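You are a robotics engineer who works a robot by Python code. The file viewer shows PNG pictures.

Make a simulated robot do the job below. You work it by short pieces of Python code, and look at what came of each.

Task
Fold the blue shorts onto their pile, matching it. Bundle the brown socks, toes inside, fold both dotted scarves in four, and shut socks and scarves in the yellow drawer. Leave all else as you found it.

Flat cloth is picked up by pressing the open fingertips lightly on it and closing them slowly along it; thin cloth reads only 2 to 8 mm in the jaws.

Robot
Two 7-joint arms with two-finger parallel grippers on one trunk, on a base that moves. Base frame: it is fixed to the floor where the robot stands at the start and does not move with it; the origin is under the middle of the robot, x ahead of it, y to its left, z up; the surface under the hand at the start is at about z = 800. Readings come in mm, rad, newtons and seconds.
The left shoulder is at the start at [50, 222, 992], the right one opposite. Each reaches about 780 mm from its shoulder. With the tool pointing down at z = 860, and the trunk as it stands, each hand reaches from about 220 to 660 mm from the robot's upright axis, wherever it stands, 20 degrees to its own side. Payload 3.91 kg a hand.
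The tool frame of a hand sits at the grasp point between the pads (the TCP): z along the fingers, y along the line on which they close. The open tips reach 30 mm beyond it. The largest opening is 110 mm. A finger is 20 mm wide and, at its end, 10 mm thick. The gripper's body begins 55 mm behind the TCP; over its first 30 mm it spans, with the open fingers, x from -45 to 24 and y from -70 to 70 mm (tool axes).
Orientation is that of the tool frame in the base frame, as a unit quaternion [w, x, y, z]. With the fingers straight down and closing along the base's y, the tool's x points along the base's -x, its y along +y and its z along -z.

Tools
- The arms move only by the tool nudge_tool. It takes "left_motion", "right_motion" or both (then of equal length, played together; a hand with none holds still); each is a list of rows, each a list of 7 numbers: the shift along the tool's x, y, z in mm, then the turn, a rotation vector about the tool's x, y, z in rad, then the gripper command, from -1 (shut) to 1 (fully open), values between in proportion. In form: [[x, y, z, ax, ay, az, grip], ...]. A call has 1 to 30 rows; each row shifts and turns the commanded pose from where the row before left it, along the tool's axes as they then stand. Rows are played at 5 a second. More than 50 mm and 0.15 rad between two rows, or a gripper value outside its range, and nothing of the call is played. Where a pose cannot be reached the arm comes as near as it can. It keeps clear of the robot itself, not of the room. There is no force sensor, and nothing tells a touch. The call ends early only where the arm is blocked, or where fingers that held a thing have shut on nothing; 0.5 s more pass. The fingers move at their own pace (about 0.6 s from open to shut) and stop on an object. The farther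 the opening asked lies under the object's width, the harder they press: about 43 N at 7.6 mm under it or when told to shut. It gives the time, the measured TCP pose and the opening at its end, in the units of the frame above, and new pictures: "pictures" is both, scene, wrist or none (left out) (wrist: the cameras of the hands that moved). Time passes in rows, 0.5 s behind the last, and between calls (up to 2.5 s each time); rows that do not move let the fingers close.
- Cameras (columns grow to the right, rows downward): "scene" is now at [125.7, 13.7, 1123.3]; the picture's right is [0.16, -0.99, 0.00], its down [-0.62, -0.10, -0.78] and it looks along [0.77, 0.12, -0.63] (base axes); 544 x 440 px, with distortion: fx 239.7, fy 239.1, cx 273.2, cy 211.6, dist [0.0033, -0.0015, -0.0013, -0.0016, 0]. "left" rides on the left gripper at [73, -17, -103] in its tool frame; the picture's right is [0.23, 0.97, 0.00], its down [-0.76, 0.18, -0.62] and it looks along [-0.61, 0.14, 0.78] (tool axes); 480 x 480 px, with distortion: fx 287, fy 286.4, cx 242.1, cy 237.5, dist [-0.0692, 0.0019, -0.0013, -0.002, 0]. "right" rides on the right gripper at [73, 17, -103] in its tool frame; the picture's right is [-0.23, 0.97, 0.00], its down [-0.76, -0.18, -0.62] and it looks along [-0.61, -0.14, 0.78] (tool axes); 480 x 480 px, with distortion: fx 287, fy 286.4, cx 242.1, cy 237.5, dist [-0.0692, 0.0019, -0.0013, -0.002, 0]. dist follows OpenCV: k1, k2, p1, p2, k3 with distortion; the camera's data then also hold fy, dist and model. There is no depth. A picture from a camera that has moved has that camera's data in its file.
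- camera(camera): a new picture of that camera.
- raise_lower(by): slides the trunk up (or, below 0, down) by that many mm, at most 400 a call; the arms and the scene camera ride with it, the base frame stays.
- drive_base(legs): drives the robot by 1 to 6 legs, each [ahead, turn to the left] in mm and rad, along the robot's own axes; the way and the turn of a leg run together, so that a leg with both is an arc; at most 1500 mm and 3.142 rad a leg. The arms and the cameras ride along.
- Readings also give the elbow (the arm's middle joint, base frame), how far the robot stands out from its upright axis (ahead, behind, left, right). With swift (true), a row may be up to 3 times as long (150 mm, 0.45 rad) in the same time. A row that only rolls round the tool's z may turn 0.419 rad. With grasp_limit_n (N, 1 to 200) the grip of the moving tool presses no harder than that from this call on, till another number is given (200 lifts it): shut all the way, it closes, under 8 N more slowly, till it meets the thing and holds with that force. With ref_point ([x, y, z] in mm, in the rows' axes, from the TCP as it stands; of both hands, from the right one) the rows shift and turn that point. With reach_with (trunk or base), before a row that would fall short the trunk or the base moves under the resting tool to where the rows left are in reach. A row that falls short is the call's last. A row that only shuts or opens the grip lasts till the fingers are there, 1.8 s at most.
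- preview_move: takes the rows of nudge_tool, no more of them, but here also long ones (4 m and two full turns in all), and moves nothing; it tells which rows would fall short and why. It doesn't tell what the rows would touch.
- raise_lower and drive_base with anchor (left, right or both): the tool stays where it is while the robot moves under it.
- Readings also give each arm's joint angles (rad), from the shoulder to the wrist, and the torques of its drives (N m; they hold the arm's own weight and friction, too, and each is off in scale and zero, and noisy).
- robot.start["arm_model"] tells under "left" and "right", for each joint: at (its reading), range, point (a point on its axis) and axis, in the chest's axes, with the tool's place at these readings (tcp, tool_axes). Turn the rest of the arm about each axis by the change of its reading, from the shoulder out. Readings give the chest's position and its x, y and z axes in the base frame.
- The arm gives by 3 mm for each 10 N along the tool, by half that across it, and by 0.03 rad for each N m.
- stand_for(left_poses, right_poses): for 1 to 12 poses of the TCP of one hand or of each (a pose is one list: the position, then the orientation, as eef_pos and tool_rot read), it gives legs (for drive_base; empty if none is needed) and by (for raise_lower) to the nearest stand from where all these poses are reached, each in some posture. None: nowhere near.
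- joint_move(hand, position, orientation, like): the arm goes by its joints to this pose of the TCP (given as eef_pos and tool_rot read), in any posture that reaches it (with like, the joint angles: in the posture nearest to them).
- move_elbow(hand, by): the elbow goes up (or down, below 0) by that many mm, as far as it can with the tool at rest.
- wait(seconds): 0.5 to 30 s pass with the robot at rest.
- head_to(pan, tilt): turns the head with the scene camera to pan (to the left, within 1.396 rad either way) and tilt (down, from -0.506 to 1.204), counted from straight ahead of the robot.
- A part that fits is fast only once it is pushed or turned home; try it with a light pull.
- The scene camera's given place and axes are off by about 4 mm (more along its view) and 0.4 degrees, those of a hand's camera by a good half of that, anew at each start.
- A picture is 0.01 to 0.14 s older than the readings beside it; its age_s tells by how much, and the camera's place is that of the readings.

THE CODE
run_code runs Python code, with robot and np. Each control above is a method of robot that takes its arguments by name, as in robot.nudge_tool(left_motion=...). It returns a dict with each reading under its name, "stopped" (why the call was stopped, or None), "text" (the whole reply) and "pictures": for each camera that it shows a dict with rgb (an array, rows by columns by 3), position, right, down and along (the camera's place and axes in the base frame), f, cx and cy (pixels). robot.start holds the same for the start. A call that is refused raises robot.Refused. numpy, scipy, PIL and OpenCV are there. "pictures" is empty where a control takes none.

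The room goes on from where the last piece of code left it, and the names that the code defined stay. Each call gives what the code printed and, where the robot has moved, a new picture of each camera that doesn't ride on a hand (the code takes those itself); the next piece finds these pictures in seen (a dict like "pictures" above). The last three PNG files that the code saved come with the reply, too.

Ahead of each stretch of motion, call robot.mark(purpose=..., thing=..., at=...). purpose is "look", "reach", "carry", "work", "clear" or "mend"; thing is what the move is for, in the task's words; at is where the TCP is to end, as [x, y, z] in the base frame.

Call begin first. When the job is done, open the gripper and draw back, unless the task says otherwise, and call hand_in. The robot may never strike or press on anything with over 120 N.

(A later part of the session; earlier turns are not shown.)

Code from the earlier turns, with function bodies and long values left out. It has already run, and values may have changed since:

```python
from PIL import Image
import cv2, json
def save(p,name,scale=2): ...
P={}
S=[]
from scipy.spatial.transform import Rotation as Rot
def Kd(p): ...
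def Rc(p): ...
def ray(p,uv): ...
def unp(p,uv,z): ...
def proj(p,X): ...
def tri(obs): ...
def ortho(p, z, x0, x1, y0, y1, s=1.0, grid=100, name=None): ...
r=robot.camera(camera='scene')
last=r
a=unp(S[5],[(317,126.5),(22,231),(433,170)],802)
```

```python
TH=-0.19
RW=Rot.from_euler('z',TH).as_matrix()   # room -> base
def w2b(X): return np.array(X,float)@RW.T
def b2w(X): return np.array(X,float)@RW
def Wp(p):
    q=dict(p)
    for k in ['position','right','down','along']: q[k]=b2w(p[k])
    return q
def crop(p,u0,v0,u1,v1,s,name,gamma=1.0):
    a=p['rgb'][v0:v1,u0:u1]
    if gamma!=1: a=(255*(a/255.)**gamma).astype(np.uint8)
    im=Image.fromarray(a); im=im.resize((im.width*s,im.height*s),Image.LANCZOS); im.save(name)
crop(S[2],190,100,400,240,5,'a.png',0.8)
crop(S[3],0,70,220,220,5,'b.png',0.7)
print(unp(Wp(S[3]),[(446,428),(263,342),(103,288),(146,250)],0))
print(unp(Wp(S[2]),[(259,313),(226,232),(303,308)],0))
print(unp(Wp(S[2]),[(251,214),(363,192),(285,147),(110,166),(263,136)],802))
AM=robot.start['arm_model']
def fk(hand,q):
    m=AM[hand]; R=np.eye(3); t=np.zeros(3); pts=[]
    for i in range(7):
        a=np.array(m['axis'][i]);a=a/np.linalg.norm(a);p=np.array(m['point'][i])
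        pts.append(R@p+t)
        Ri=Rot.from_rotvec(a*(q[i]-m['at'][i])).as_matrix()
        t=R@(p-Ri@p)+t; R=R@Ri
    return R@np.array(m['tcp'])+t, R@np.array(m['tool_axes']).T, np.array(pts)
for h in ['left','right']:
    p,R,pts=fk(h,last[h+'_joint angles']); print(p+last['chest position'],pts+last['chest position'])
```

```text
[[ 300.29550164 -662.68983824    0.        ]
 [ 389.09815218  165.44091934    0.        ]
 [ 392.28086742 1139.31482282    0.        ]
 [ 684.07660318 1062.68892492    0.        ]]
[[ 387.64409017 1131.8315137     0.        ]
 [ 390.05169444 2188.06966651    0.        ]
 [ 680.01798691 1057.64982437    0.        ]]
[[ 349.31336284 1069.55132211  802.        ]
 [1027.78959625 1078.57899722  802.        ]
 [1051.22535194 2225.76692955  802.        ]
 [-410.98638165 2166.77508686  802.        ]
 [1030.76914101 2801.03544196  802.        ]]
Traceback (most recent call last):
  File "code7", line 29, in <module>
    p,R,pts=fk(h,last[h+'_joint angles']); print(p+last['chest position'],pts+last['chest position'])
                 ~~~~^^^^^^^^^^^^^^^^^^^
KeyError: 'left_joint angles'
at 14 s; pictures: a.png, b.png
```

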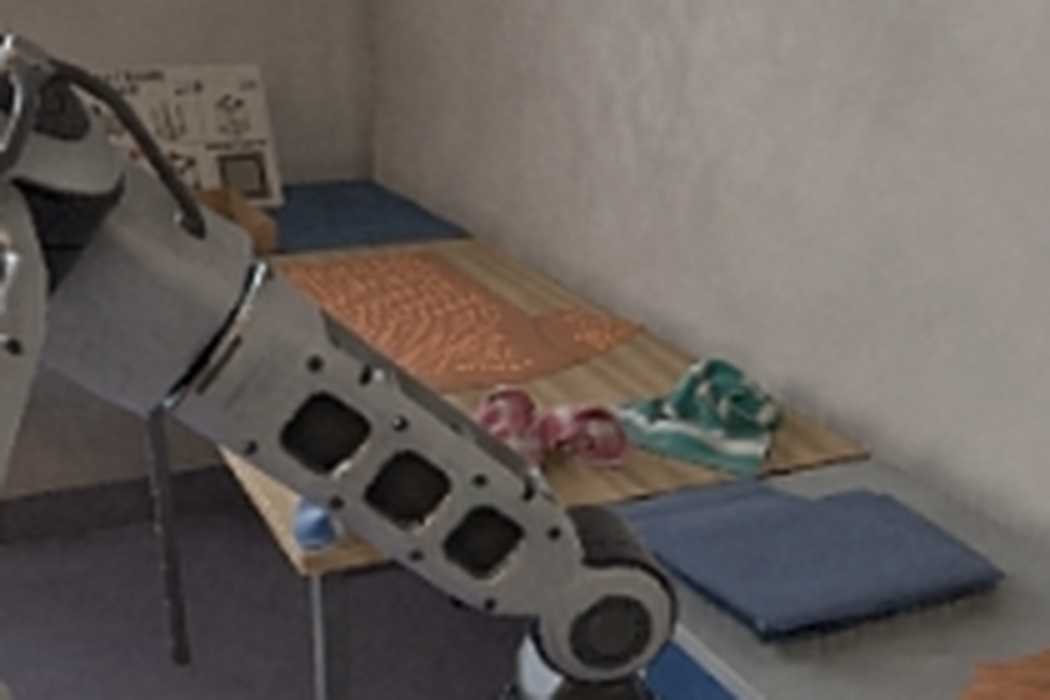

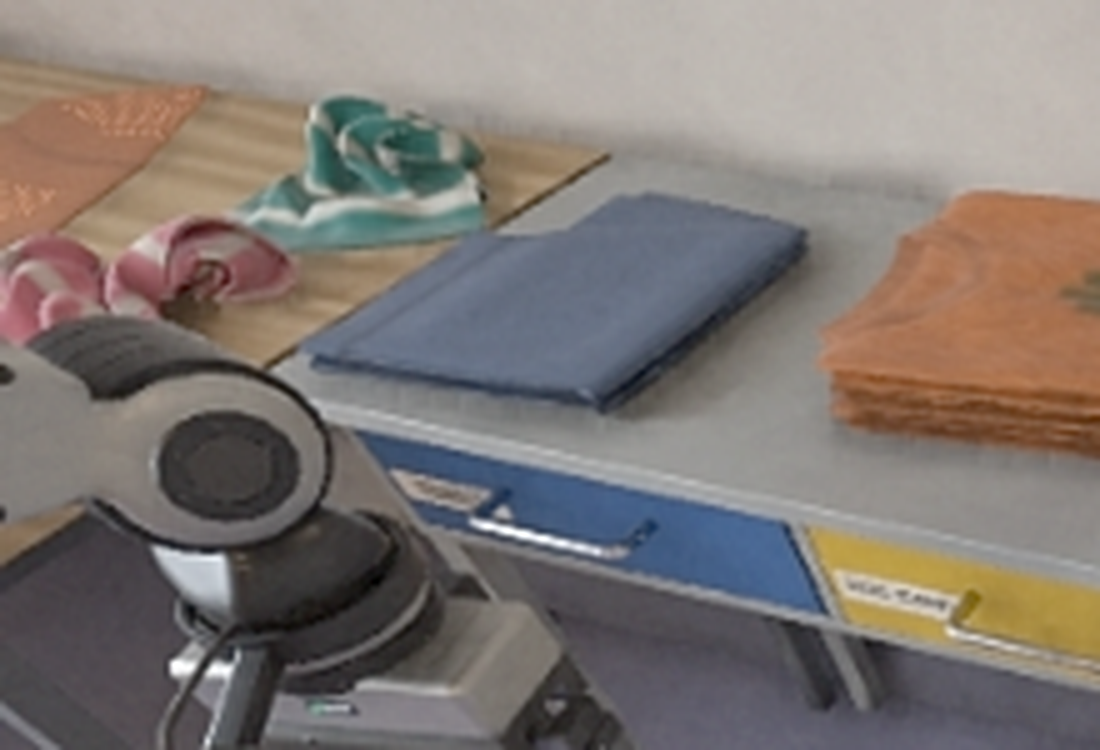

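```python
from scipy.optimize import least_squares
ST={}
def upd(r):
    for k,v in r.items():
        if k not in('pictures','text'): ST[k]=v
    return r
upd(robot.wait(seconds=0.5))
for h in ['left','right']:
    p,R,pts=fk(h,ST[h+'_joint angles']); print(p+ST['chest position'],'\n',pts+ST['chest position'])
def Rdown(yaw=0,pitch=0,roll=0):
    # fingers down; yaw: heading of -tool x; pitch>0: fingers lean forward (along heading); roll: fingers lean to the left
    R0=np.array([[-1,0,0],[0,1,0],[0,0,-1.]])
    return Rot.from_euler('z',yaw).as_matrix()@Rot.from_euler('y',-pitch).as_matrix()@Rot.from_euler('x',roll).as_matrix()@R0
def ik(hand,p,R,q0,w=0.0):
    rg=np.array(AM[hand]['range'])
    def res(q):
        pp,RR,_=fk(hand,q)
        return np.r_[(pp-p)/100,Rot.from_matrix(RR@R.T).as_rotvec(),0.02*(q-q0)]
    s=least_squares(res,np.clip(q0,rg[:,0]+0.03,rg[:,1]-0.03),bounds=(rg[:,0]+0.02,rg[:,1]-0.02))
    return s.x,np.linalg.norm(s.fun[:3])*100,np.linalg.norm(s.fun[3:6])
qr=np.array([0.6,0.6,-0.8,1.7,-2.0,1.5,-1.7])
np.set_printoptions(precision=2,suppress=True,linewidth=150)
for sg in [(1,1,-1,1,-1,-1,-1),(1,1,-1,1,-1,1,-1)]:
    print(fk('right',qr)[0],fk('left',qr*sg)[0]); print(fk('right',qr)[1],fk('left',qr*sg)[1])
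```

```text
[391.4053464  409.43770854 915.94195788] 
 [[  50.          157.8        1223.        ]
 [  50.          222.2        1223.        ]
 [  78.19817642  305.95179757 1235.68697172]
 [ 160.82366326  497.21758392 1255.33100117]
 [ 240.93095814  481.23004344 1208.2443804 ]
 [ 391.71757301  409.28737486 1105.94169609]
 [ 391.56324082  409.40758741 1050.94186218]]
[403.00196577 -16.3827522  920.74102558] 
 [[  50.         -157.8        1223.        ]
 [  50.         -222.2        1223.        ]
 [ 109.44334524 -234.15639373 1157.50073775]
 [ 258.59930746 -246.14740577 1011.13446922]
 [ 314.32890321 -173.5525305  1033.48746101]
 [ 402.65294338  -16.74494023 1110.74083351]
 [ 402.77045326  -16.63156062 1055.74089408]]
[ 419.09 -128.23 -349.19] [391.59 420.57 103.83]
[[-0.76  0.65 -0.05]
 [ 0.59  0.72  0.37]
 [ 0.27  0.25 -0.93]] [[-0.76 -0.35  0.55]
 [-0.26 -0.61 -0.75]
 [ 0.59 -0.71  0.37]]
[ 419.09 -128.23 -349.19] [190.96 719.2  -15.56]
[[-0.76  0.65 -0.05]
 [ 0.59  0.72  0.37]
 [ 0.27  0.25 -0.93]] [[-0.83  0.21 -0.51]
 [-0.4   0.41  0.82]
 [ 0.38  0.89 -0.26]]
at 14 s; pictures: scene
```

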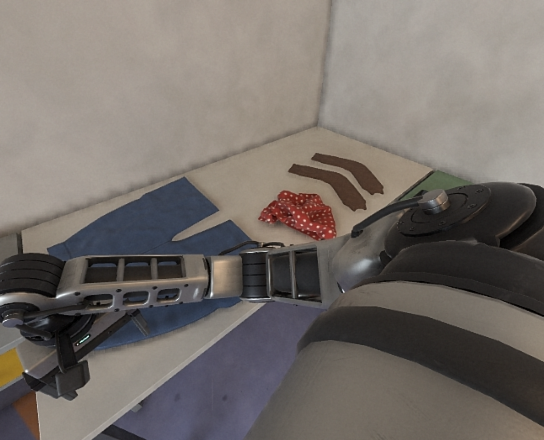

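```python
rng=np.random.default_rng(0)
def postures(hand,p,R,n=60):
    rg=np.array(AM[hand]['range']); out=[]
    for i in range(n):
        q0=rng.uniform(rg[:,0],rg[:,1])
        q,e,er=ik(hand,p,R,q0)
        q,e,er=ik(hand,p,R,q)
        if e<1 and er<0.01:
            m=np.min(np.r_[q-rg[:,0],rg[:,1]-q]); out.append((q,m,fk(hand,q)[2][3]))
    return sorted(out,key=lambda a:a[2][2])
for h,s in [('left',1),('right',-1)]:
    print(h)
    for q,m,e in postures(h,np.array([400,200*s,-330]),Rdown(),50): print(q,round(m,2),e)
```

```text
left
[ 0.4   0.46 -0.48  1.88  0.64 -1.99  0.62] 0.02 [ 172.96  346.43 -241.68]
[ 0.4   0.46 -0.48  1.88  0.64 -1.99  0.62] 0.02 [ 172.96  346.43 -241.68]
[ 0.4   0.46 -0.48  1.88  0.64 -1.99  0.62] 0.02 [ 172.96  346.43 -241.68]
[ 0.55  0.64 -0.72  1.88 -2.29  1.84 -2.35] 0.17 [ 191.01  389.23 -202.93]
[ 0.56  0.65 -0.74  1.88  0.87 -1.82  0.8 ] 0.19 [ 193.11  392.56 -198.64]
[ 0.69  0.74 -0.92  1.88  0.98 -1.72  0.88] 0.29 [ 205.47  411.05 -170.67]
[ 0.89  0.82 -1.19  1.88  1.1  -1.57  0.97] 0.44 [ 222.91  427.71 -129.74]
[ 0.9   0.82 -1.2   1.88  1.11 -1.56  0.97] 0.44 [ 223.28  427.96 -128.85]
[ 1.    0.85 -1.34  1.88 -1.98  1.49 -2.14] 0.51 [ 231.06  432.35 -109.63]
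[ 1.1   0.86 -1.45  1.88 -1.94  1.43 -2.11] 0.57 [237.69 434.37 -93.39]
[ 1.22  0.86 -1.61  1.88  1.26 -1.36  1.06] 0.63 [246.29 434.78 -72.39]
[ 1.4   0.84 -1.84  1.88  1.33 -1.24  1.09] 0.63 [258.64 431.37 -40.97]
[ 1.61  0.78 -2.11  1.88  1.43 -1.08  1.13] 0.46 [273.78 419.39  -1.21]
[ 1.62  0.78 -2.12  1.88 -1.71  1.07 -2.01] 0.45 [274.27 418.83   0.5 ]
[ 1.65  0.77 -2.16  1.88 -1.69  1.05 -2.01] 0.41 [276.28 416.43   5.89]
[ 1.76  0.7  -2.31  1.88  1.52 -0.94  1.14] 0.26 [285.44 402.73  30.6 ]
[ 1.78  0.69 -2.34  1.88 -1.61  0.92 -2.  ] 0.23 [287.04 399.73  35.44]
[ 1.91  0.56 -2.55  1.88  1.66 -0.74  1.14] 0.02 [299.35 369.87  70.58]
[ 1.91  0.56 -2.55  1.88  1.66 -0.74  1.14] 0.02 [299.35 369.87  70.58]
right
[ 0.4   0.46 -0.48  1.88  0.64 -1.99  0.62] 0.02 [ 172.98 -346.24 -241.79]
[ 0.4   0.46 -0.48  1.88  0.64 -1.99  0.62] 0.02 [ 172.98 -346.24 -241.79]
[ 0.4   0.46 -0.48  1.88  0.64 -1.99  0.62] 0.02 [ 172.98 -346.24 -241.79]
[ 0.4   0.46 -0.48  1.88  0.64 -1.99  0.62] 0.02 [ 172.98 -346.24 -241.79]
[ 0.4   0.46 -0.48  1.88  0.64 -1.99  0.62] 0.02 [ 172.98 -346.24 -241.79]
[ 0.44  0.51 -0.54  1.88  0.7  -1.95  0.67] 0.06 [ 177.38 -358.5  -232.75]
[ 0.46  0.54 -0.58  1.88  0.74 -1.92  0.7 ] 0.08 [ 180.62 -366.65 -225.94]
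[ 0.66  0.73 -0.89  1.88  0.96 -1.74  0.87] 0.27 [ 203.21 -407.98 -176.03]
[ 0.7   0.75 -0.94  1.88 -2.15  1.7  -2.25] 0.3 [ 207.17 -413.08 -166.84]
[ 0.85  0.81 -1.14  1.88  1.08 -1.6   0.96] 0.41 [ 219.43 -425.11 -138.19]
[ 0.88  0.82 -1.18  1.88 -2.04  1.57 -2.17] 0.43 [ 222.16 -427.18 -131.59]
[ 0.9   0.82 -1.2   1.88  1.11 -1.56  0.97] 0.45 [ 223.58 -428.08 -128.28]
[ 1.23  0.86 -1.62  1.88 -1.88  1.35 -2.08] 0.63 [ 247.15 -434.71  -70.31]
[ 1.49  0.82 -1.95  1.88 -1.77  1.17 -2.03] 0.62 [ 264.85 -427.61  -24.95]
[ 1.53  0.81 -2.    1.88 -1.75  1.14 -2.03] 0.56 [ 267.9  -425.19  -16.93]
[ 1.65  0.76 -2.17  1.88  1.46 -1.04  1.13] 0.4 [ 277.16 -415.37    7.68]
[ 1.8   0.67 -2.37  1.88 -1.59  0.9  -2.  ] 0.2 [ 288.89 -396.26   40.12]
[ 1.91  0.56 -2.54  1.88 -1.48  0.75 -2.  ] 0.02 [ 299.28 -370.2    70.22]
[ 1.91  0.56 -2.55  1.88  1.66 -0.74  1.14] 0.02 [ 299.39 -369.88   70.5 ]
[ 1.91  0.56 -2.55  1.88 -1.48  0.74 -2.  ] 0.02 [ 299.38 -369.89   70.52]
[ 1.91  0.56 -2.55  1.88 -1.48  0.74 -2.  ] 0.02 [ 299.38 -369.89   70.52]
[ 1.91  0.56 -2.55  1.88 -1.48  0.74 -2.  ] 0.02 [ 299.38 -369.89   70.52]
[ 1.91  0.56 -2.55  1.88 -1.48  0.74 -2.  ] 0.02 [ 299.38 -369.89   70.52]
at 14 s; pictures: none, as the robot has not moved
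```

```python
def quat(R):
    q=Rot.from_matrix(R).as_quat(); return [q[3],q[0],q[1],q[2]]
def q2R(q): return Rot.from_quat([q[1],q[2],q[3],q[0]]).as_matrix()
def chest():
    return np.array(ST['chest position'],float),np.array(ST['chest axes'],float).T
def base_w():
    x,y,h=ST['robot x, y, heading']; p=b2w([x,y,0]); return np.array([p[0],p[1],h-TH])
c,Rch=chest()
tg={}
for h,s in [('left',1),('right',-1)]:
    p=np.array([320,240*s,-270.]); R=Rdown()
    q,e,er=ik(h,p,R,np.array([0.55,0.65,-0.74,2.1,0.87,-1.8,0.8])); print(q,e,er,fk(h,q)[2][3])
    tg[h]=(c+Rch@p,Rch@R,q)
robot.mark(purpose="look", thing="pile of shorts and second dotted scarf", at=list(tg['left'][0]))
for h in ['left','right']:
    p,R,q=tg[h]
    r=upd(robot.joint_move(hand=h,position=list(p),orientation=quat(R),like=list(q))); print(r['stopped'])
print(r['text'])
```

```text
[ 0.42  0.91 -0.56  2.28  1.07 -1.91  0.94] 0.010440246406070103 0.00014266661058066763 [ 143.5   451.39 -166.41]
[ 0.42  0.91 -0.56  2.28  1.07 -1.91  0.94] 0.010412332759772713 0.0001423155992695603 [ 143.58 -451.34 -166.47]
None
None
time_s: 23.5
left_eef_pos: [320.1, 240.3, 952.7]
left_tool_rot: [-0.001, 0.001, 1.0, -0.002]
left_finger_gap: 109.9
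left_joint angles: [0.456, 0.946, -0.604, 2.274, 1.101, -1.874, 0.953]
left_joint torques: [6.28, 5.34, 4.76, 2.53, -0.03, -0.04, -0.04]
left_elbow: [145.0, 457.0, 1065.0]
right_eef_pos: [319.4, -240.2, 953.6]
right_tool_rot: [0.0, 0.002, 1.0, 0.001]
right_finger_gap: 109.9
right_joint angles: [0.443, 0.934, -0.586, 2.278, 1.093, -1.89, 0.955]
right_joint torques: [6.93, 4.88, 4.34, 2.3, 0.42, -0.13, 0.05]
right_elbow: [145.0, -455.0, 1062.0]
trunk travel left (down, up): [-464.0, 18.0]
robot x, y, heading: [-1.1, 0.2, 0.001]
stands out: [370.0, 290.0, 530.0, 530.0]
chest position: [-0.0, -0.0, 1222.6]
chest axes: [[1.0, 0.0, 0.0], [0.0, 1.0, 0.0], [0.0, 0.0, 1.0]]
head pan, tilt: [-0.901, 0.698]
at 23 s; pictures: scene
```

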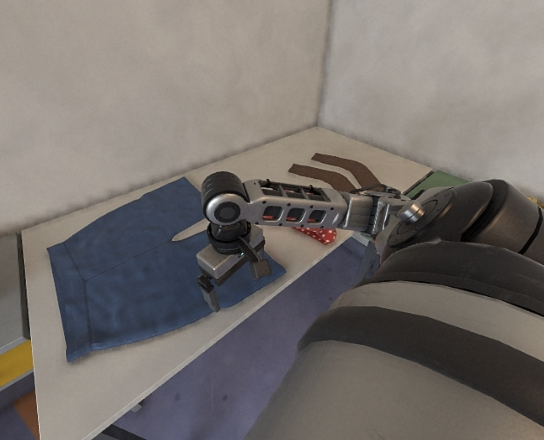

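```python
S.append(seen['scene'])
ortho(Wp(S[-1]),805,300,1100,-500,300,1.2,name='b.png')
r=upd(robot.head_to(pan=1.0,tilt=0.55)); S.append(r['pictures']['scene']); save(S[-1],'a.png')
crop(S[-1],170,80,400,230,5,'c.png',0.8)
```

```text
at 26 s; pictures: scene, b.png, a.png, c.png
```

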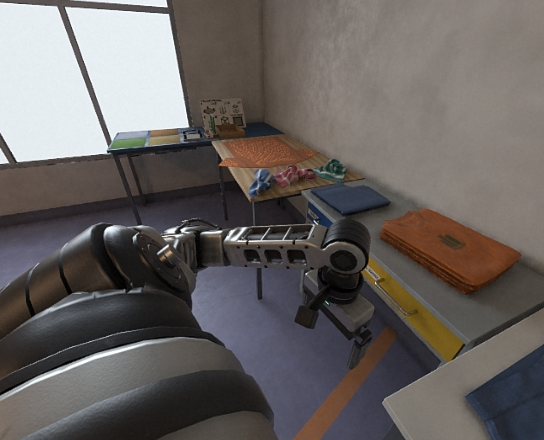

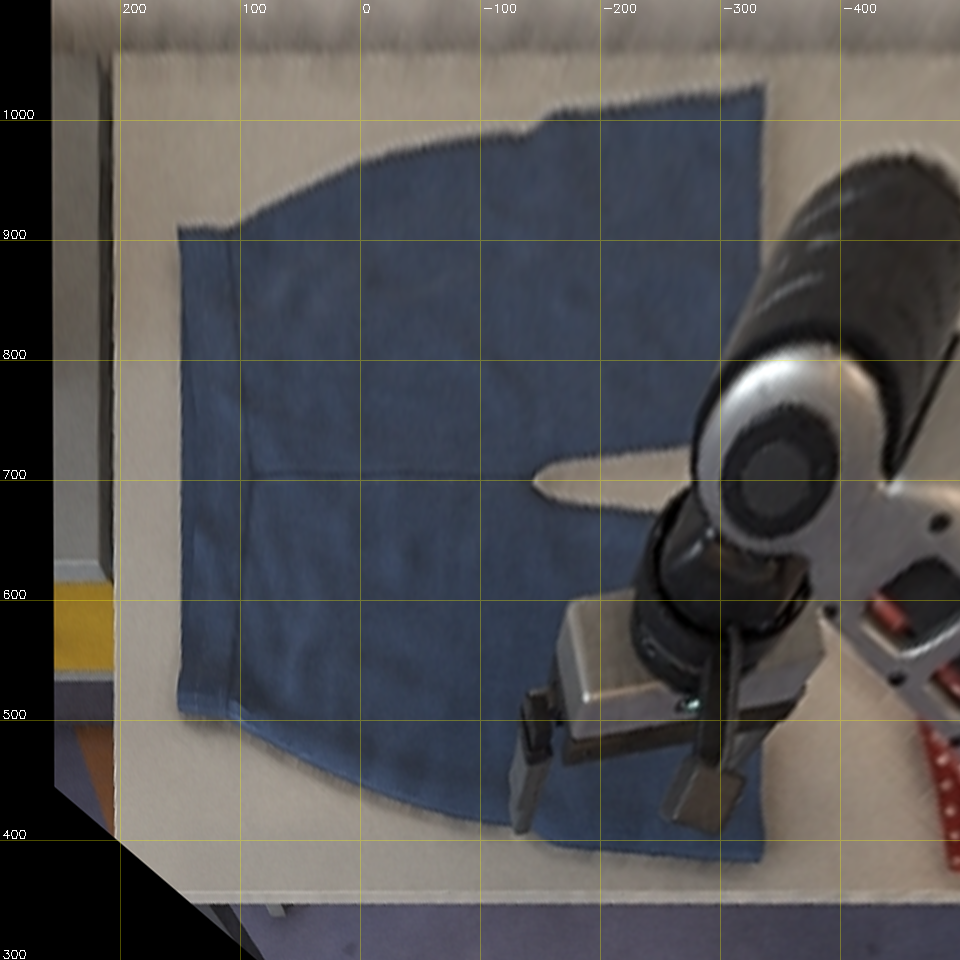

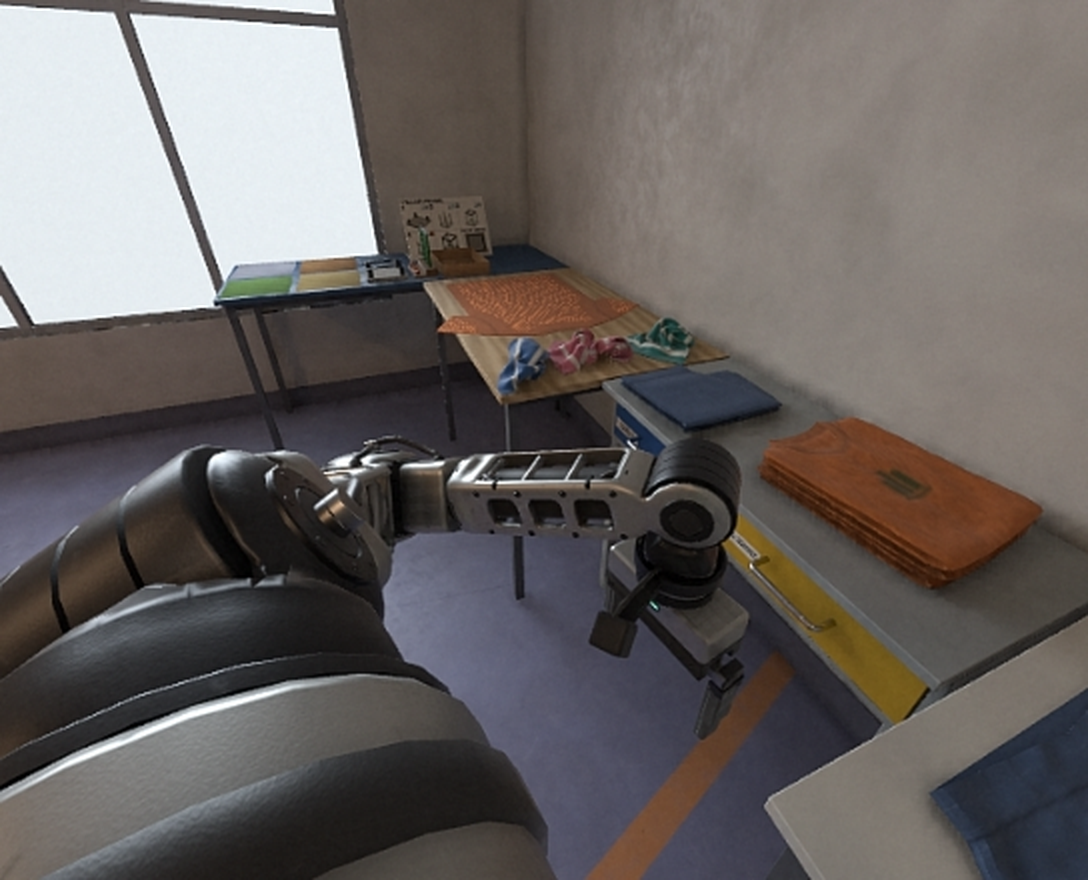

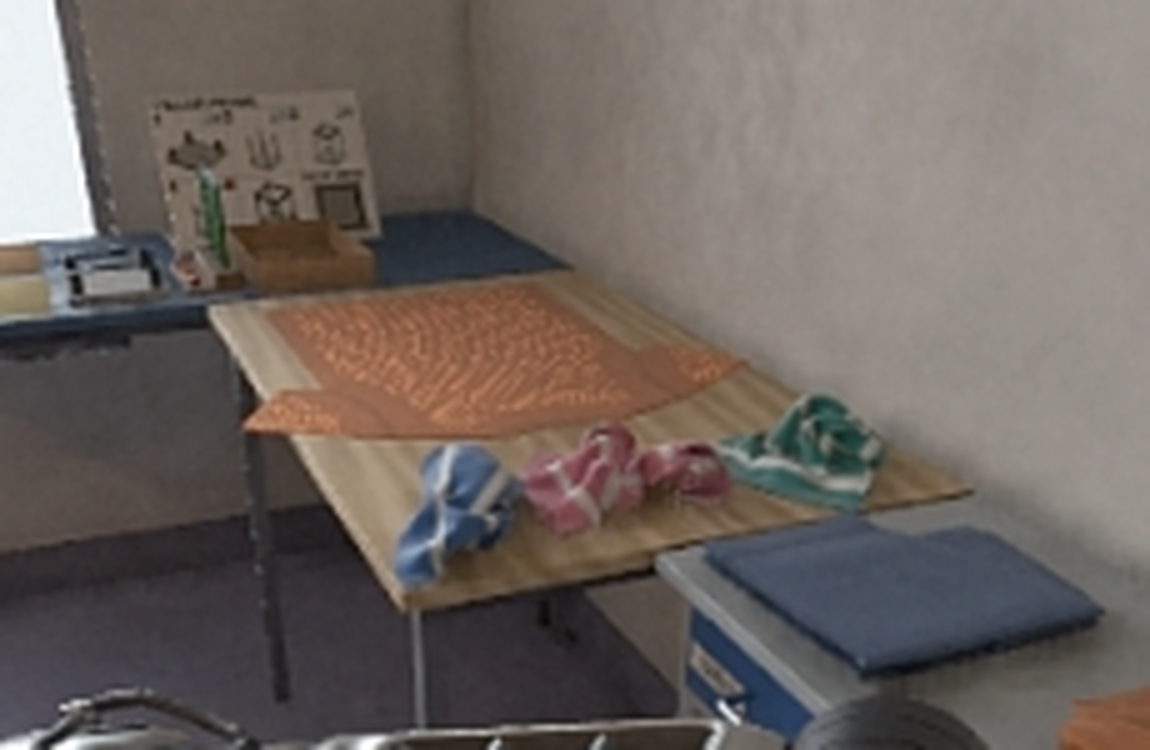

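```python
crop(S[5],245,140,395,250,7,'a.png',0.8)
crop(S[3],470,225,544,330,8,'b.png',0.8)
im1=ortho(Wp(S[3]),825,600,1100,650,1150,1.2)
im2=ortho(Wp(S[7]),825,600,1100,650,1150,1.2)
Image.fromarray(np.hstack([im1,im2])).save('c.png')
```

```text
at 26 s; pictures: a.png, b.png, c.png
```

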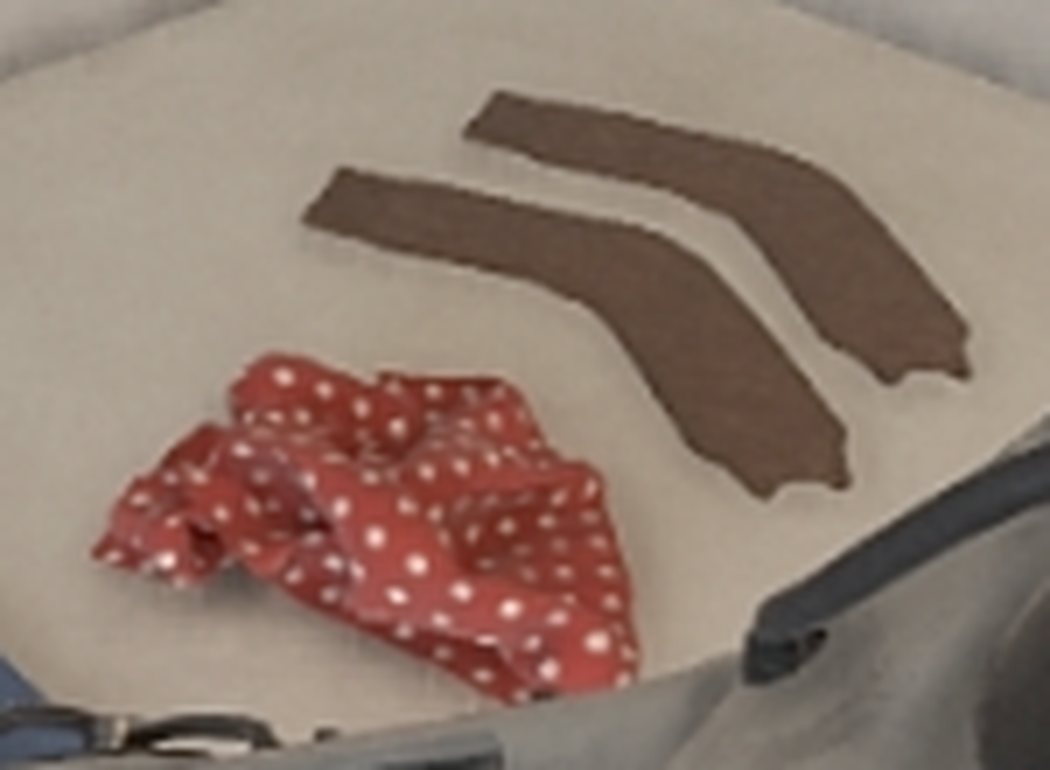

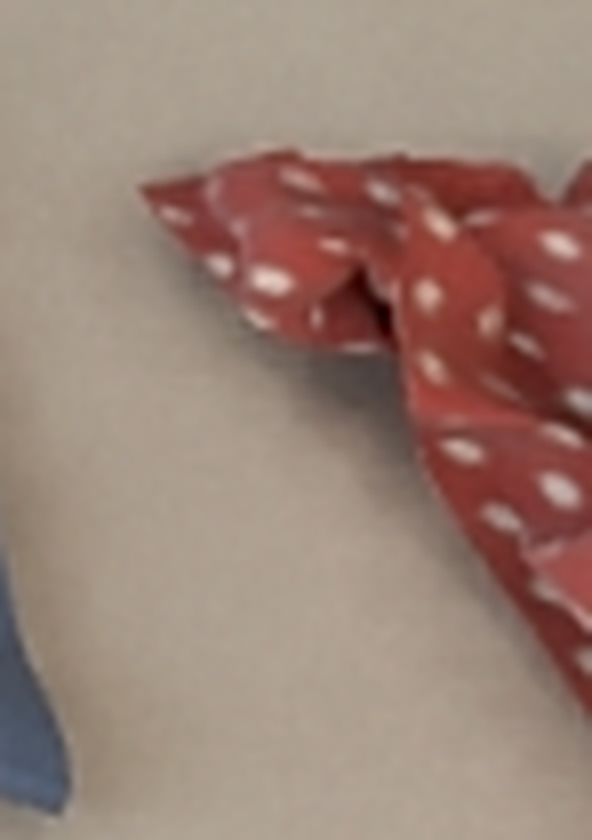

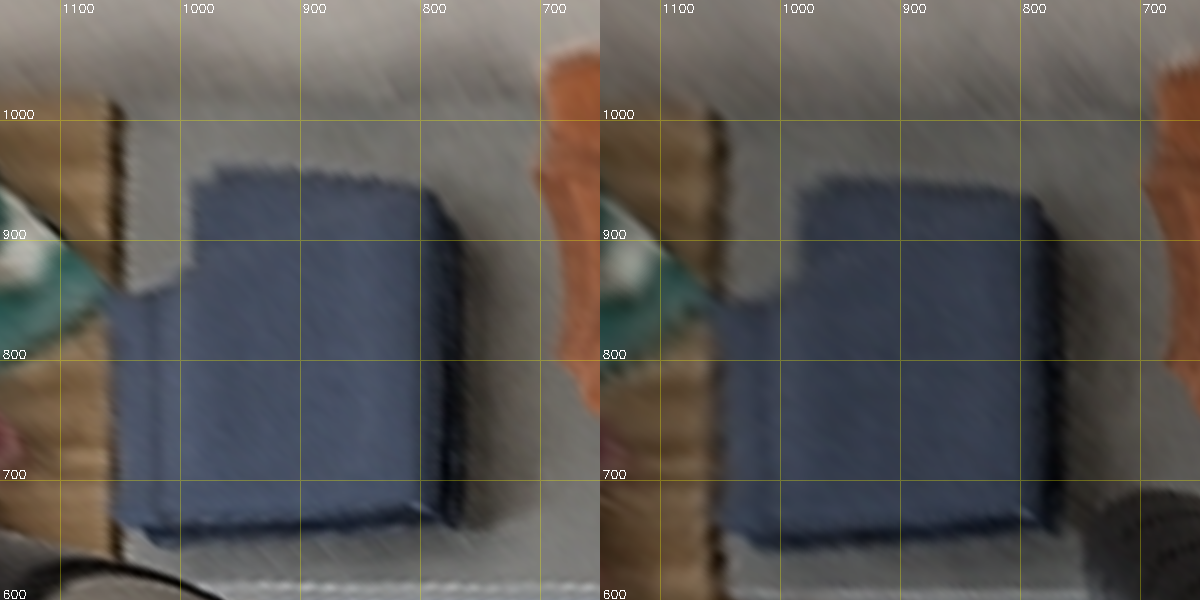

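```python
def enh(p,u0,v0,u1,v1,s,lo=20,hi=140):
    a=p['rgb'][v0:v1,u0:u1].astype(np.float32)
    a=cv2.resize(a,None,fx=s,fy=s,interpolation=cv2.INTER_LANCZOS4)
    return np.clip((a-lo)/(hi-lo)*255,0,255).astype(np.uint8)
Image.fromarray(np.vstack([enh(S[3],55,100,170,160,9),enh(P['scene'],60,95,175,145,9)])).save('a.png')
Image.fromarray(np.vstack([enh(S[7],305,178,400,222,11,10,110),enh(S[2],305,190,400,234,11,10,110)])).save('b.png')
```

```text
at 26 s; pictures: a.png, b.png
```

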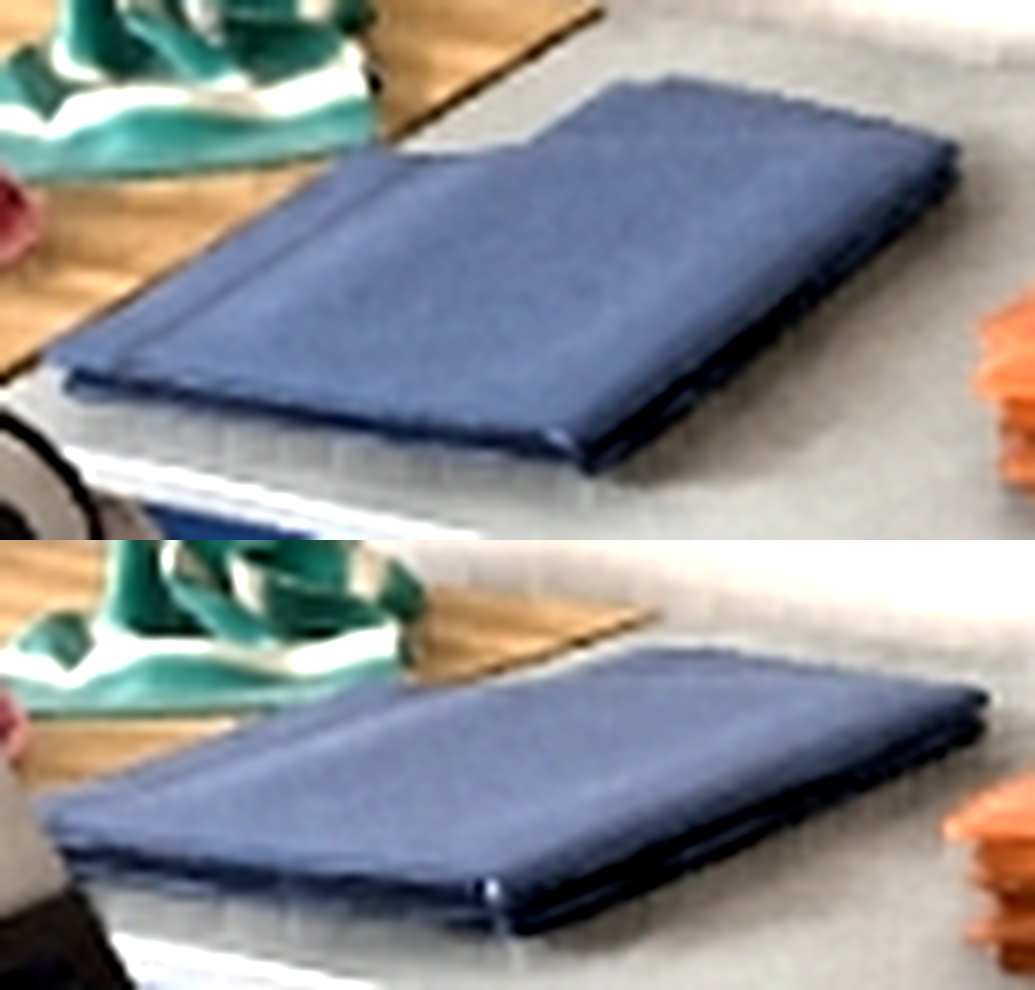

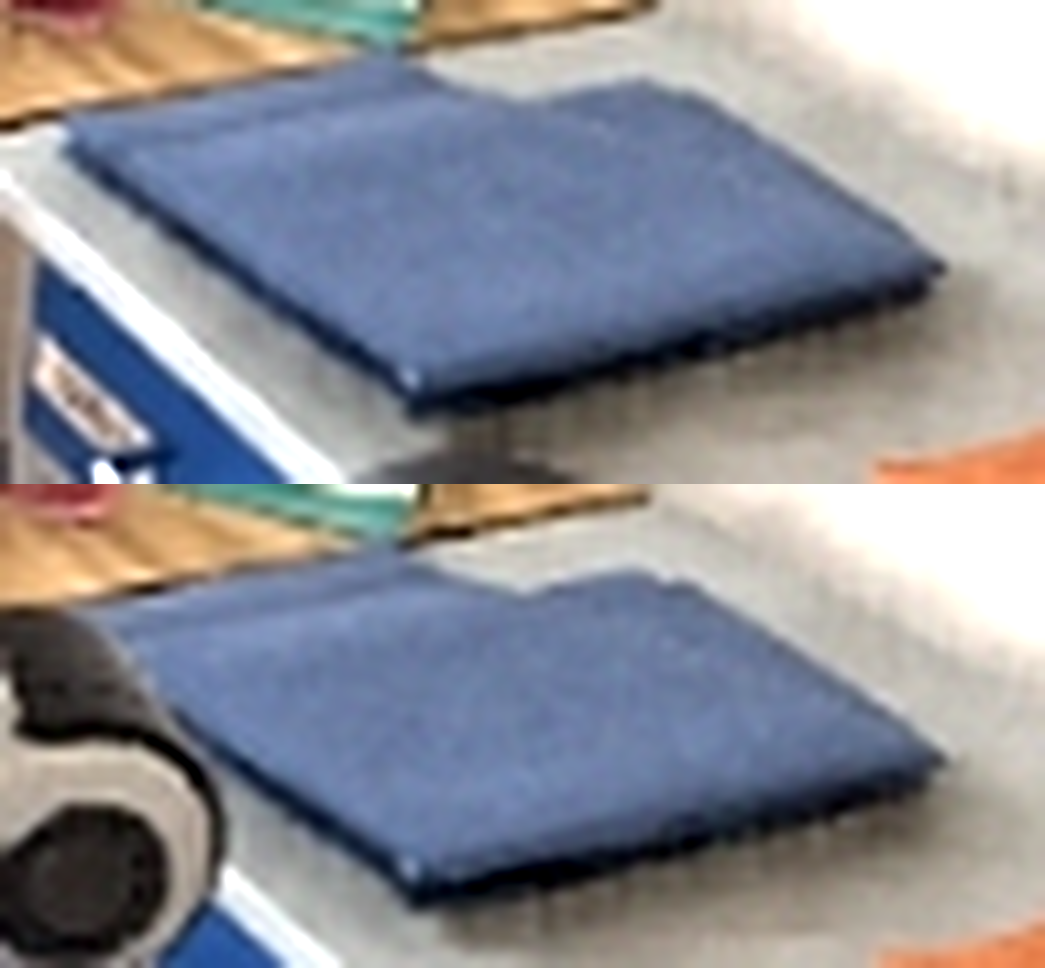

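```python
robot.mark(purpose="look", thing="blue shorts", at=list(ST['left_eef_pos']))
r=upd(robot.head_to(pan=0,tilt=1.2)); S.append(r['pictures']['scene']); save(S[-1],'a.png')
a=robot.camera(camera='left')['pictures']['left'];b=robot.camera(camera='right')['pictures']['right']
Image.fromarray(np.hstack([a['rgb'],b['rgb']])).save('b.png')
print(S[-1]['position'])
```

```text
[  96.5    0.  1315.3]
at 27 s; pictures: scene, a.png, b.png
```

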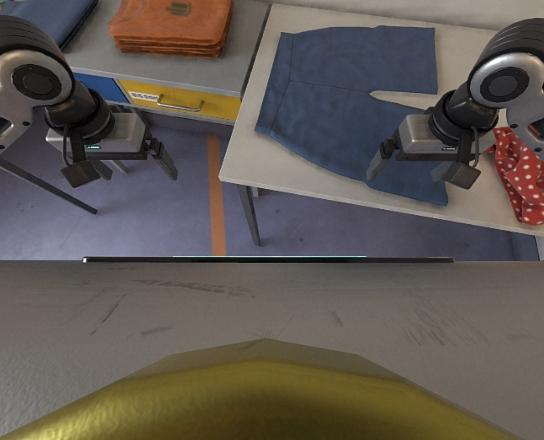

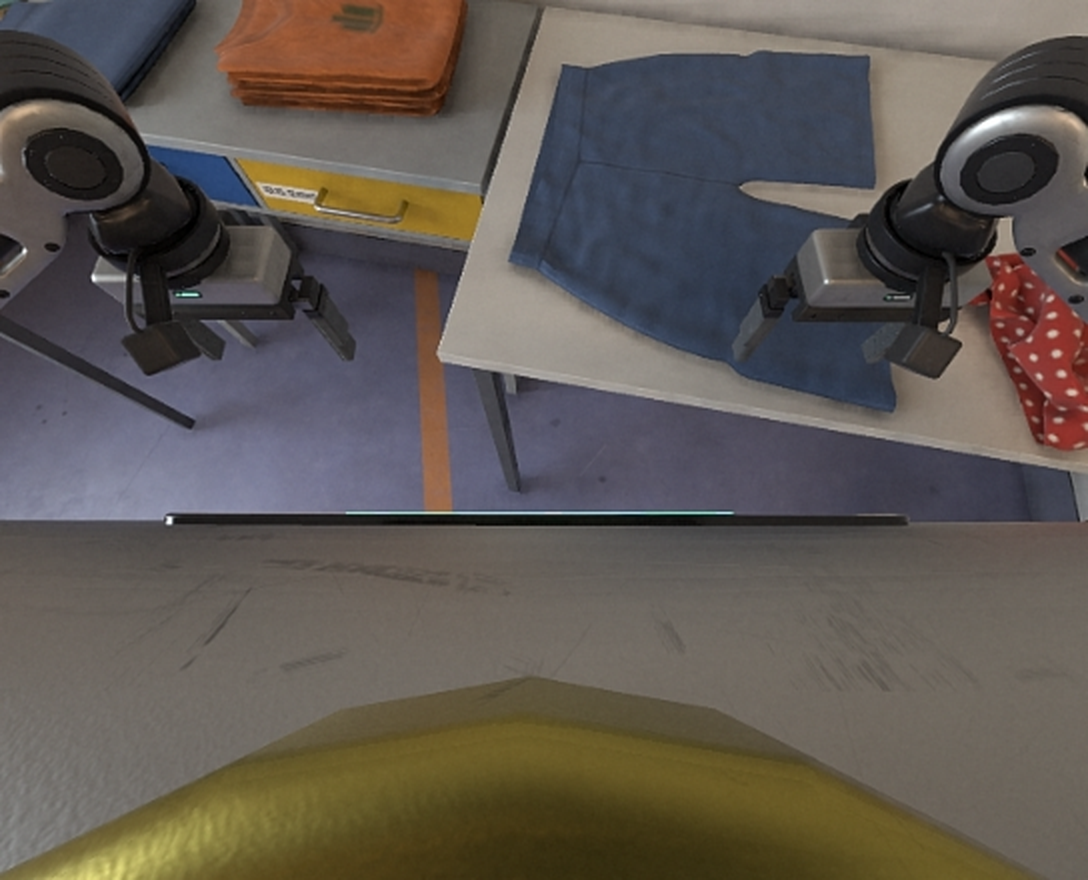

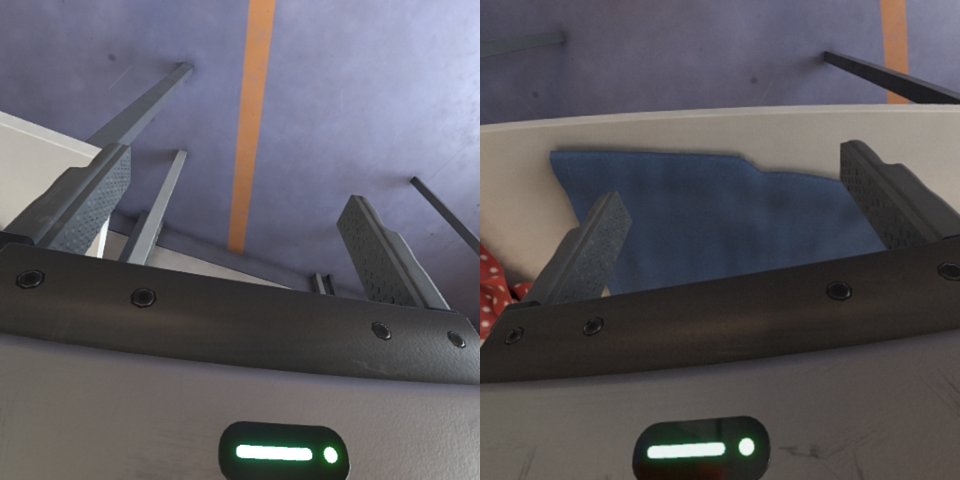

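```python
HR0=b
print('hem near',tri([(Wp(S[8]),(447,205)),(Wp(HR0),(71,151.5)),(Wp(S[0]),(313.5,219.5)),(Wp(S[3]),(478.5,326))]))
print('waist near',tri([(Wp(S[8]),(255,131)),(Wp(P['right']),(341,238)),(Wp(S[0]),(17,290)),(Wp(S[6]),(67,361))]))
im1=ortho(Wp(S[8]),808,300,1100,-450,250,1.0)
im2=ortho(Wp(S[6]),808,300,1100,-450,250,1.0)
Image.fromarray(np.hstack([im1,im2])).save('a.png')
ortho(Wp(HR0),808,300,600,-450,0,2.0,grid=50,name='b.png')
ortho(Wp(P['right']),808,300,600,-150,300,2.0,grid=50,name='c.png')

from scipy.spatial.transform import Slerp
from scipy.interpolate import PchipInterpolator
CMD={}
def meas(h): return b2w(ST[h+'_eef_pos']), RW.T@q2R(ST[h+'_tool_rot'])
def g2c(gap): return float(np.clip(gap/55.-1,-1,1))
def sync(h,g=None):
    p,R=meas(h); CMD[h]=[p,R,CMD[h][2] if g is None else g]
for h in ['left','right']: sync(h,110)
def mark(purpose,thing,at): robot.mark(purpose=purpose,thing=thing,at=[float(x) for x in w2b(at)])
def sample(h,wps,n,ease=True,times=None):
    # wps: list of (pos,R or None,gap or None); returns n poses along a smooth path
    p0,R0,g0=CMD[h]; Ps=[p0];Rs=[R0];Gs=[g0]
    for w in wps:
        Ps.append(Ps[-1] if w[0] is None else np.array(w[0],float)); Rs.append(Rs[-1] if w[1] is None else w[1]); Gs.append(Gs[-1] if w[2] is None else w[2])
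    Ps=np.array(Ps)
    if times is None:
        d=[max(np.linalg.norm(Ps[i+1]-Ps[i]),300*Rot.from_matrix(Rs[i].T@Rs[i+1]).magnitude(),1e-3) for i in range(len(wps))]
        t=np.r_[0,np.cumsum(d)]/np.sum(d)
    else: t=np.r_[0,times]/times[-1]
    s=np.arange(1,n+1)/n
    if ease:
        v=np.minimum(1,np.minimum((np.arange(n)+0.8)/2.2,(n-np.arange(n)-0.2)/2.6)); s=np.cumsum(v)/v.sum()
    s=np.clip(s,0,1)
    pp=PchipInterpolator(t,Ps)(s) if len(t)>2 else Ps[0]+s[:,None]*(Ps[1]-Ps[0])
    rr=Slerp(t,Rot.from_matrix(np.array(Rs)))(s).as_matrix(); gg=np.interp(s,t,Gs)
    return list(zip(pp,rr,gg))
def torows(h,poses):
    p,R,_=CMD[h]; rows=[]
    for pp,RR,g in poses:
        rows.append([*map(float,R.T@(pp-p)),*map(float,Rot.from_matrix(R.T@RR).as_rotvec()),g2c(g)]); p,R=pp,RR
    return rows
def okrows(rows,v,w=0.148):
    a=np.array(rows); return np.linalg.norm(a[:,:3],axis=1).max()<=v and np.linalg.norm(a[:,3:6],axis=1).max()<=w
def plan(L=None,R=None,v=45,n=None,times=None,ease=True):
    W={h:w for h,w in (('left',L),('right',R)) if w is not None}
    for k in ([n] if n else range(1,120)):
        ps={h:sample(h,w,k,ease,times) for h,w in W.items()}
        if n or all(okrows(torows(h,ps[h]),v) for h in W): return ps
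    raise Exception('too long')
def report():
    for h in ['left','right']:
        p,R=meas(h); print(h,p.round(1),'err',(p-CMD[h][0]).round(1),'rot err %.3f'%Rot.from_matrix(R@CMD[h][1].T).magnitude(),'gap',ST[h+'_finger_gap'],'q',np.array(ST[h+'_joint angles']),'elb',b2w(ST[h+'_elbow']).round())
    print('base',base_w(),'chest z',ST['chest position'][2],'t',ST['time_s'])
PIC={}
def play(ps,pictures=None,rep=True,**kw):
    n=len(list(ps.values())[0]); k=int(np.ceil(n/30)); m=int(np.ceil(n/k))
    for i in range(0,n,m):
        a={h+'_motion':torows(h,ps[h][i:i+m]) for h in ps}
        if pictures and i+m>=n: a['pictures']=pictures
        r=upd(robot.nudge_tool(**a,**kw))
        for h in ps: CMD[h]=list(ps[h][i:i+m][-1])
        for c,p in r['pictures'].items(): PIC[c]=Wp(p)
        odd=[l for l in r['text'].split('\n') if not any(l.startswith(x) for x in ['time_s','left_','right_','trunk travel','robot x','stands','chest','head'])]
        if odd: print(odd)
        if r['stopped'] or any('reach' in l for l in odd):
            print('STOPPED',r['stopped']); report()
            for h in ps: sync(h)
            raise Exception('stopped')
    if rep: report()
    return r
def prev(ps):
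    n=len(list(ps.values())[0]); idx=np.unique(np.linspace(0,n-1,min(n,30)).round().astype(int))
    r=robot.preview_move(**{h+'_motion':torows(h,[ps[h][i] for i in idx]) for h in ps}); print(n,'rows:',r['text'])
def go(L=None,R=None,v=45,n=None,times=None,ease=True,**kw): return play(plan(L,R,v,n,times,ease),**kw)
def cam(c):
    PIC[c]=Wp(robot.camera(camera=c)['pictures'][c]); return PIC[c]
def hands(name='h.png',s=1.3):
    a=np.hstack([cam('left')['rgb'],cam('right')['rgb']]); Image.fromarray(cv2.resize(a,None,fx=s,fy=s,interpolation=cv2.INTER_CUBIC)).save(name)
report()
```

```text
hem near (array([ 372.01, -323.58,  821.8 ]), [array([-0.3,  0.4]), array([0.1, 1.1]), array([ 0.5, -0.5]), array([-0.6,  0. ])])
waist near (array([490.81, 142.94, 825.44]), [array([-0.7, -0.7]), array([-2.4,  3.3]), array([-1.2,  0.6]), array([1.6, 1.5])])
left [269.1 296.4 952.7] err [0. 0. 0.] rot err 0.000 gap 109.9 q [ 0.46  0.95 -0.6   2.27  1.1  -1.87  0.95] elb [  56.  476. 1065.]
right [ 359.4 -175.3  953.4] err [0. 0. 0.] rot err 0.000 gap 109.9 q [ 0.44  0.93 -0.59  2.28  1.09 -1.89  0.95] elb [ 228. -419. 1062.]
base [-1.12 -0.01  0.19] chest z 1222.6 t 27.4
at 27 s; pictures: a.png, b.png, c.png
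```

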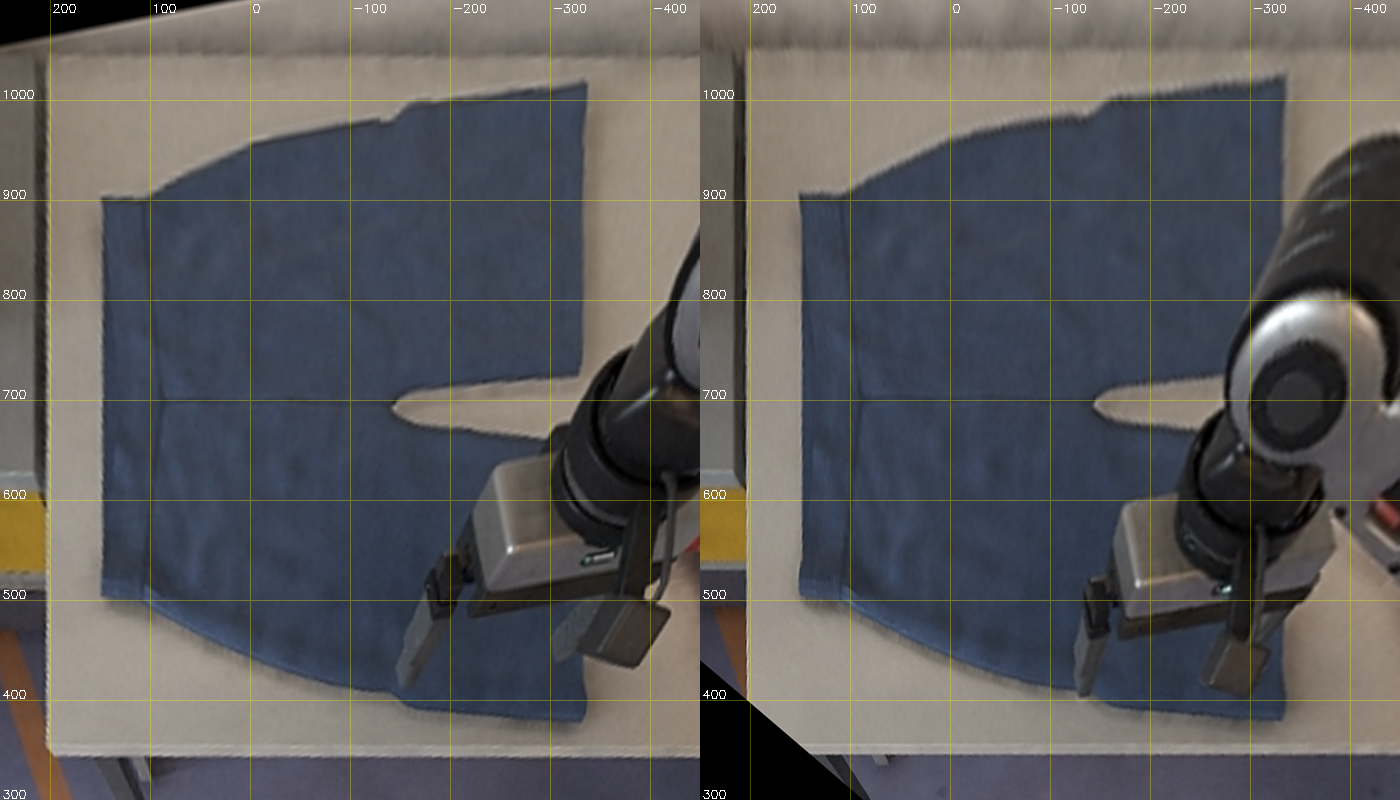

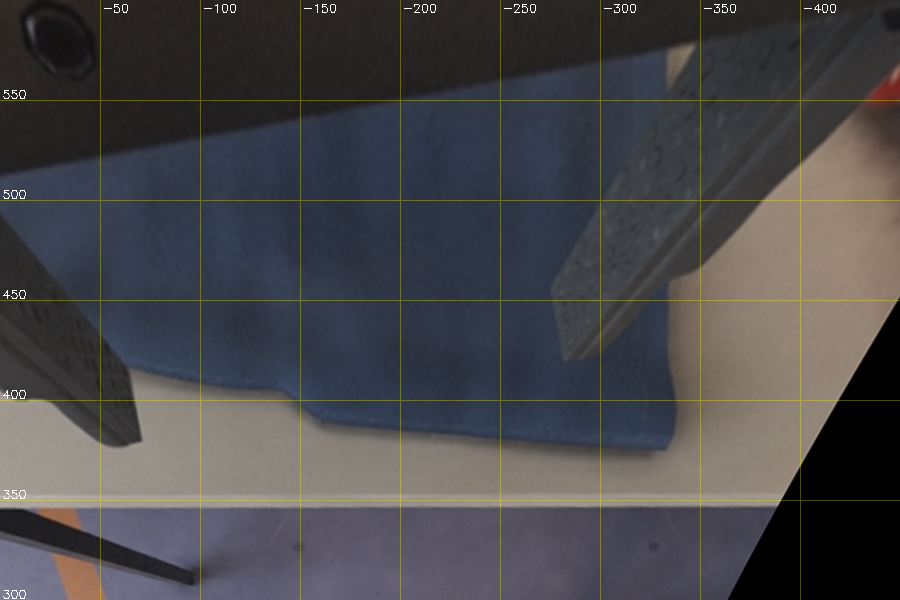

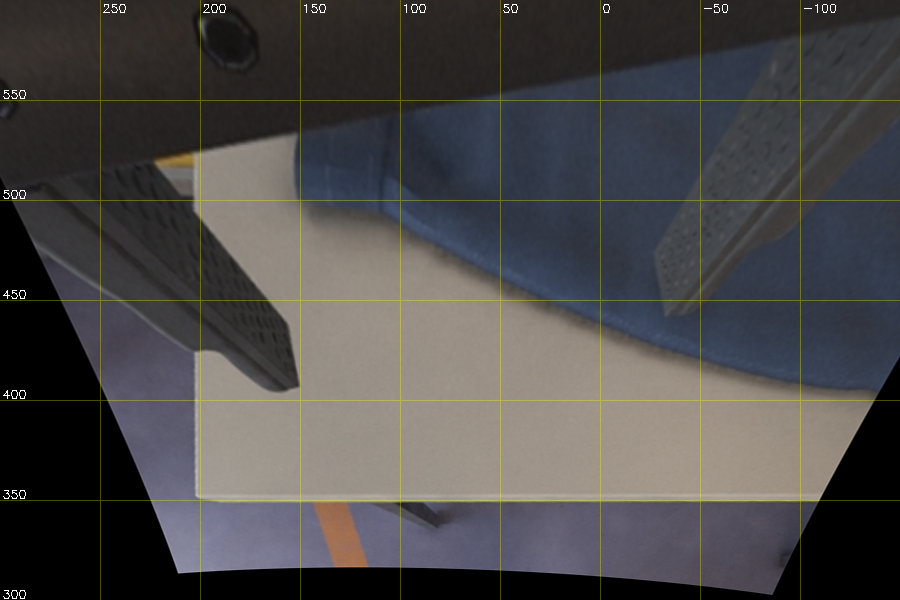

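```python
RL=Rdown(-np.pi/2); RR=Rdown(np.pi/2)
mark("reach","blue shorts",[394,-300,836])
r=upd(robot.head_to(pan=-0.2,tilt=1.0))
ps=plan(L=[([500,130,905],RL,56),([512,122,872],None,None)],R=[([392,-295,905],RR,56),([394,-300,872],None,None)])
prev(ps)
play(ps); hands()
```

```text
15 rows: every row is in reach
["left joints allow a turn about the tool's z of: [2.094, -4.363]", "right joints allow a turn about the tool's z of: [4.363, -2.094]"]
left [512.3 122.1 871.1] err [ 0.3  0.1 -0.9] rot err 0.009 gap 57.0 q [ 1.12  0.06 -1.31  0.93  1.08 -1.48 -0.93] elb [ 273.  278. 1098.]
right [ 394.6 -300.4  871.3] err [ 0.6 -0.4 -0.7] rot err 0.004 gap 56.0 q [ 0.33  1.32 -0.75  1.98  1.18 -1.3  -0.79] elb [ 186. -481. 1145.]
base [-1.12 -0.01  0.19] chest z 1222.8 t 31.9
at 32 s; pictures: scene, h.png
```

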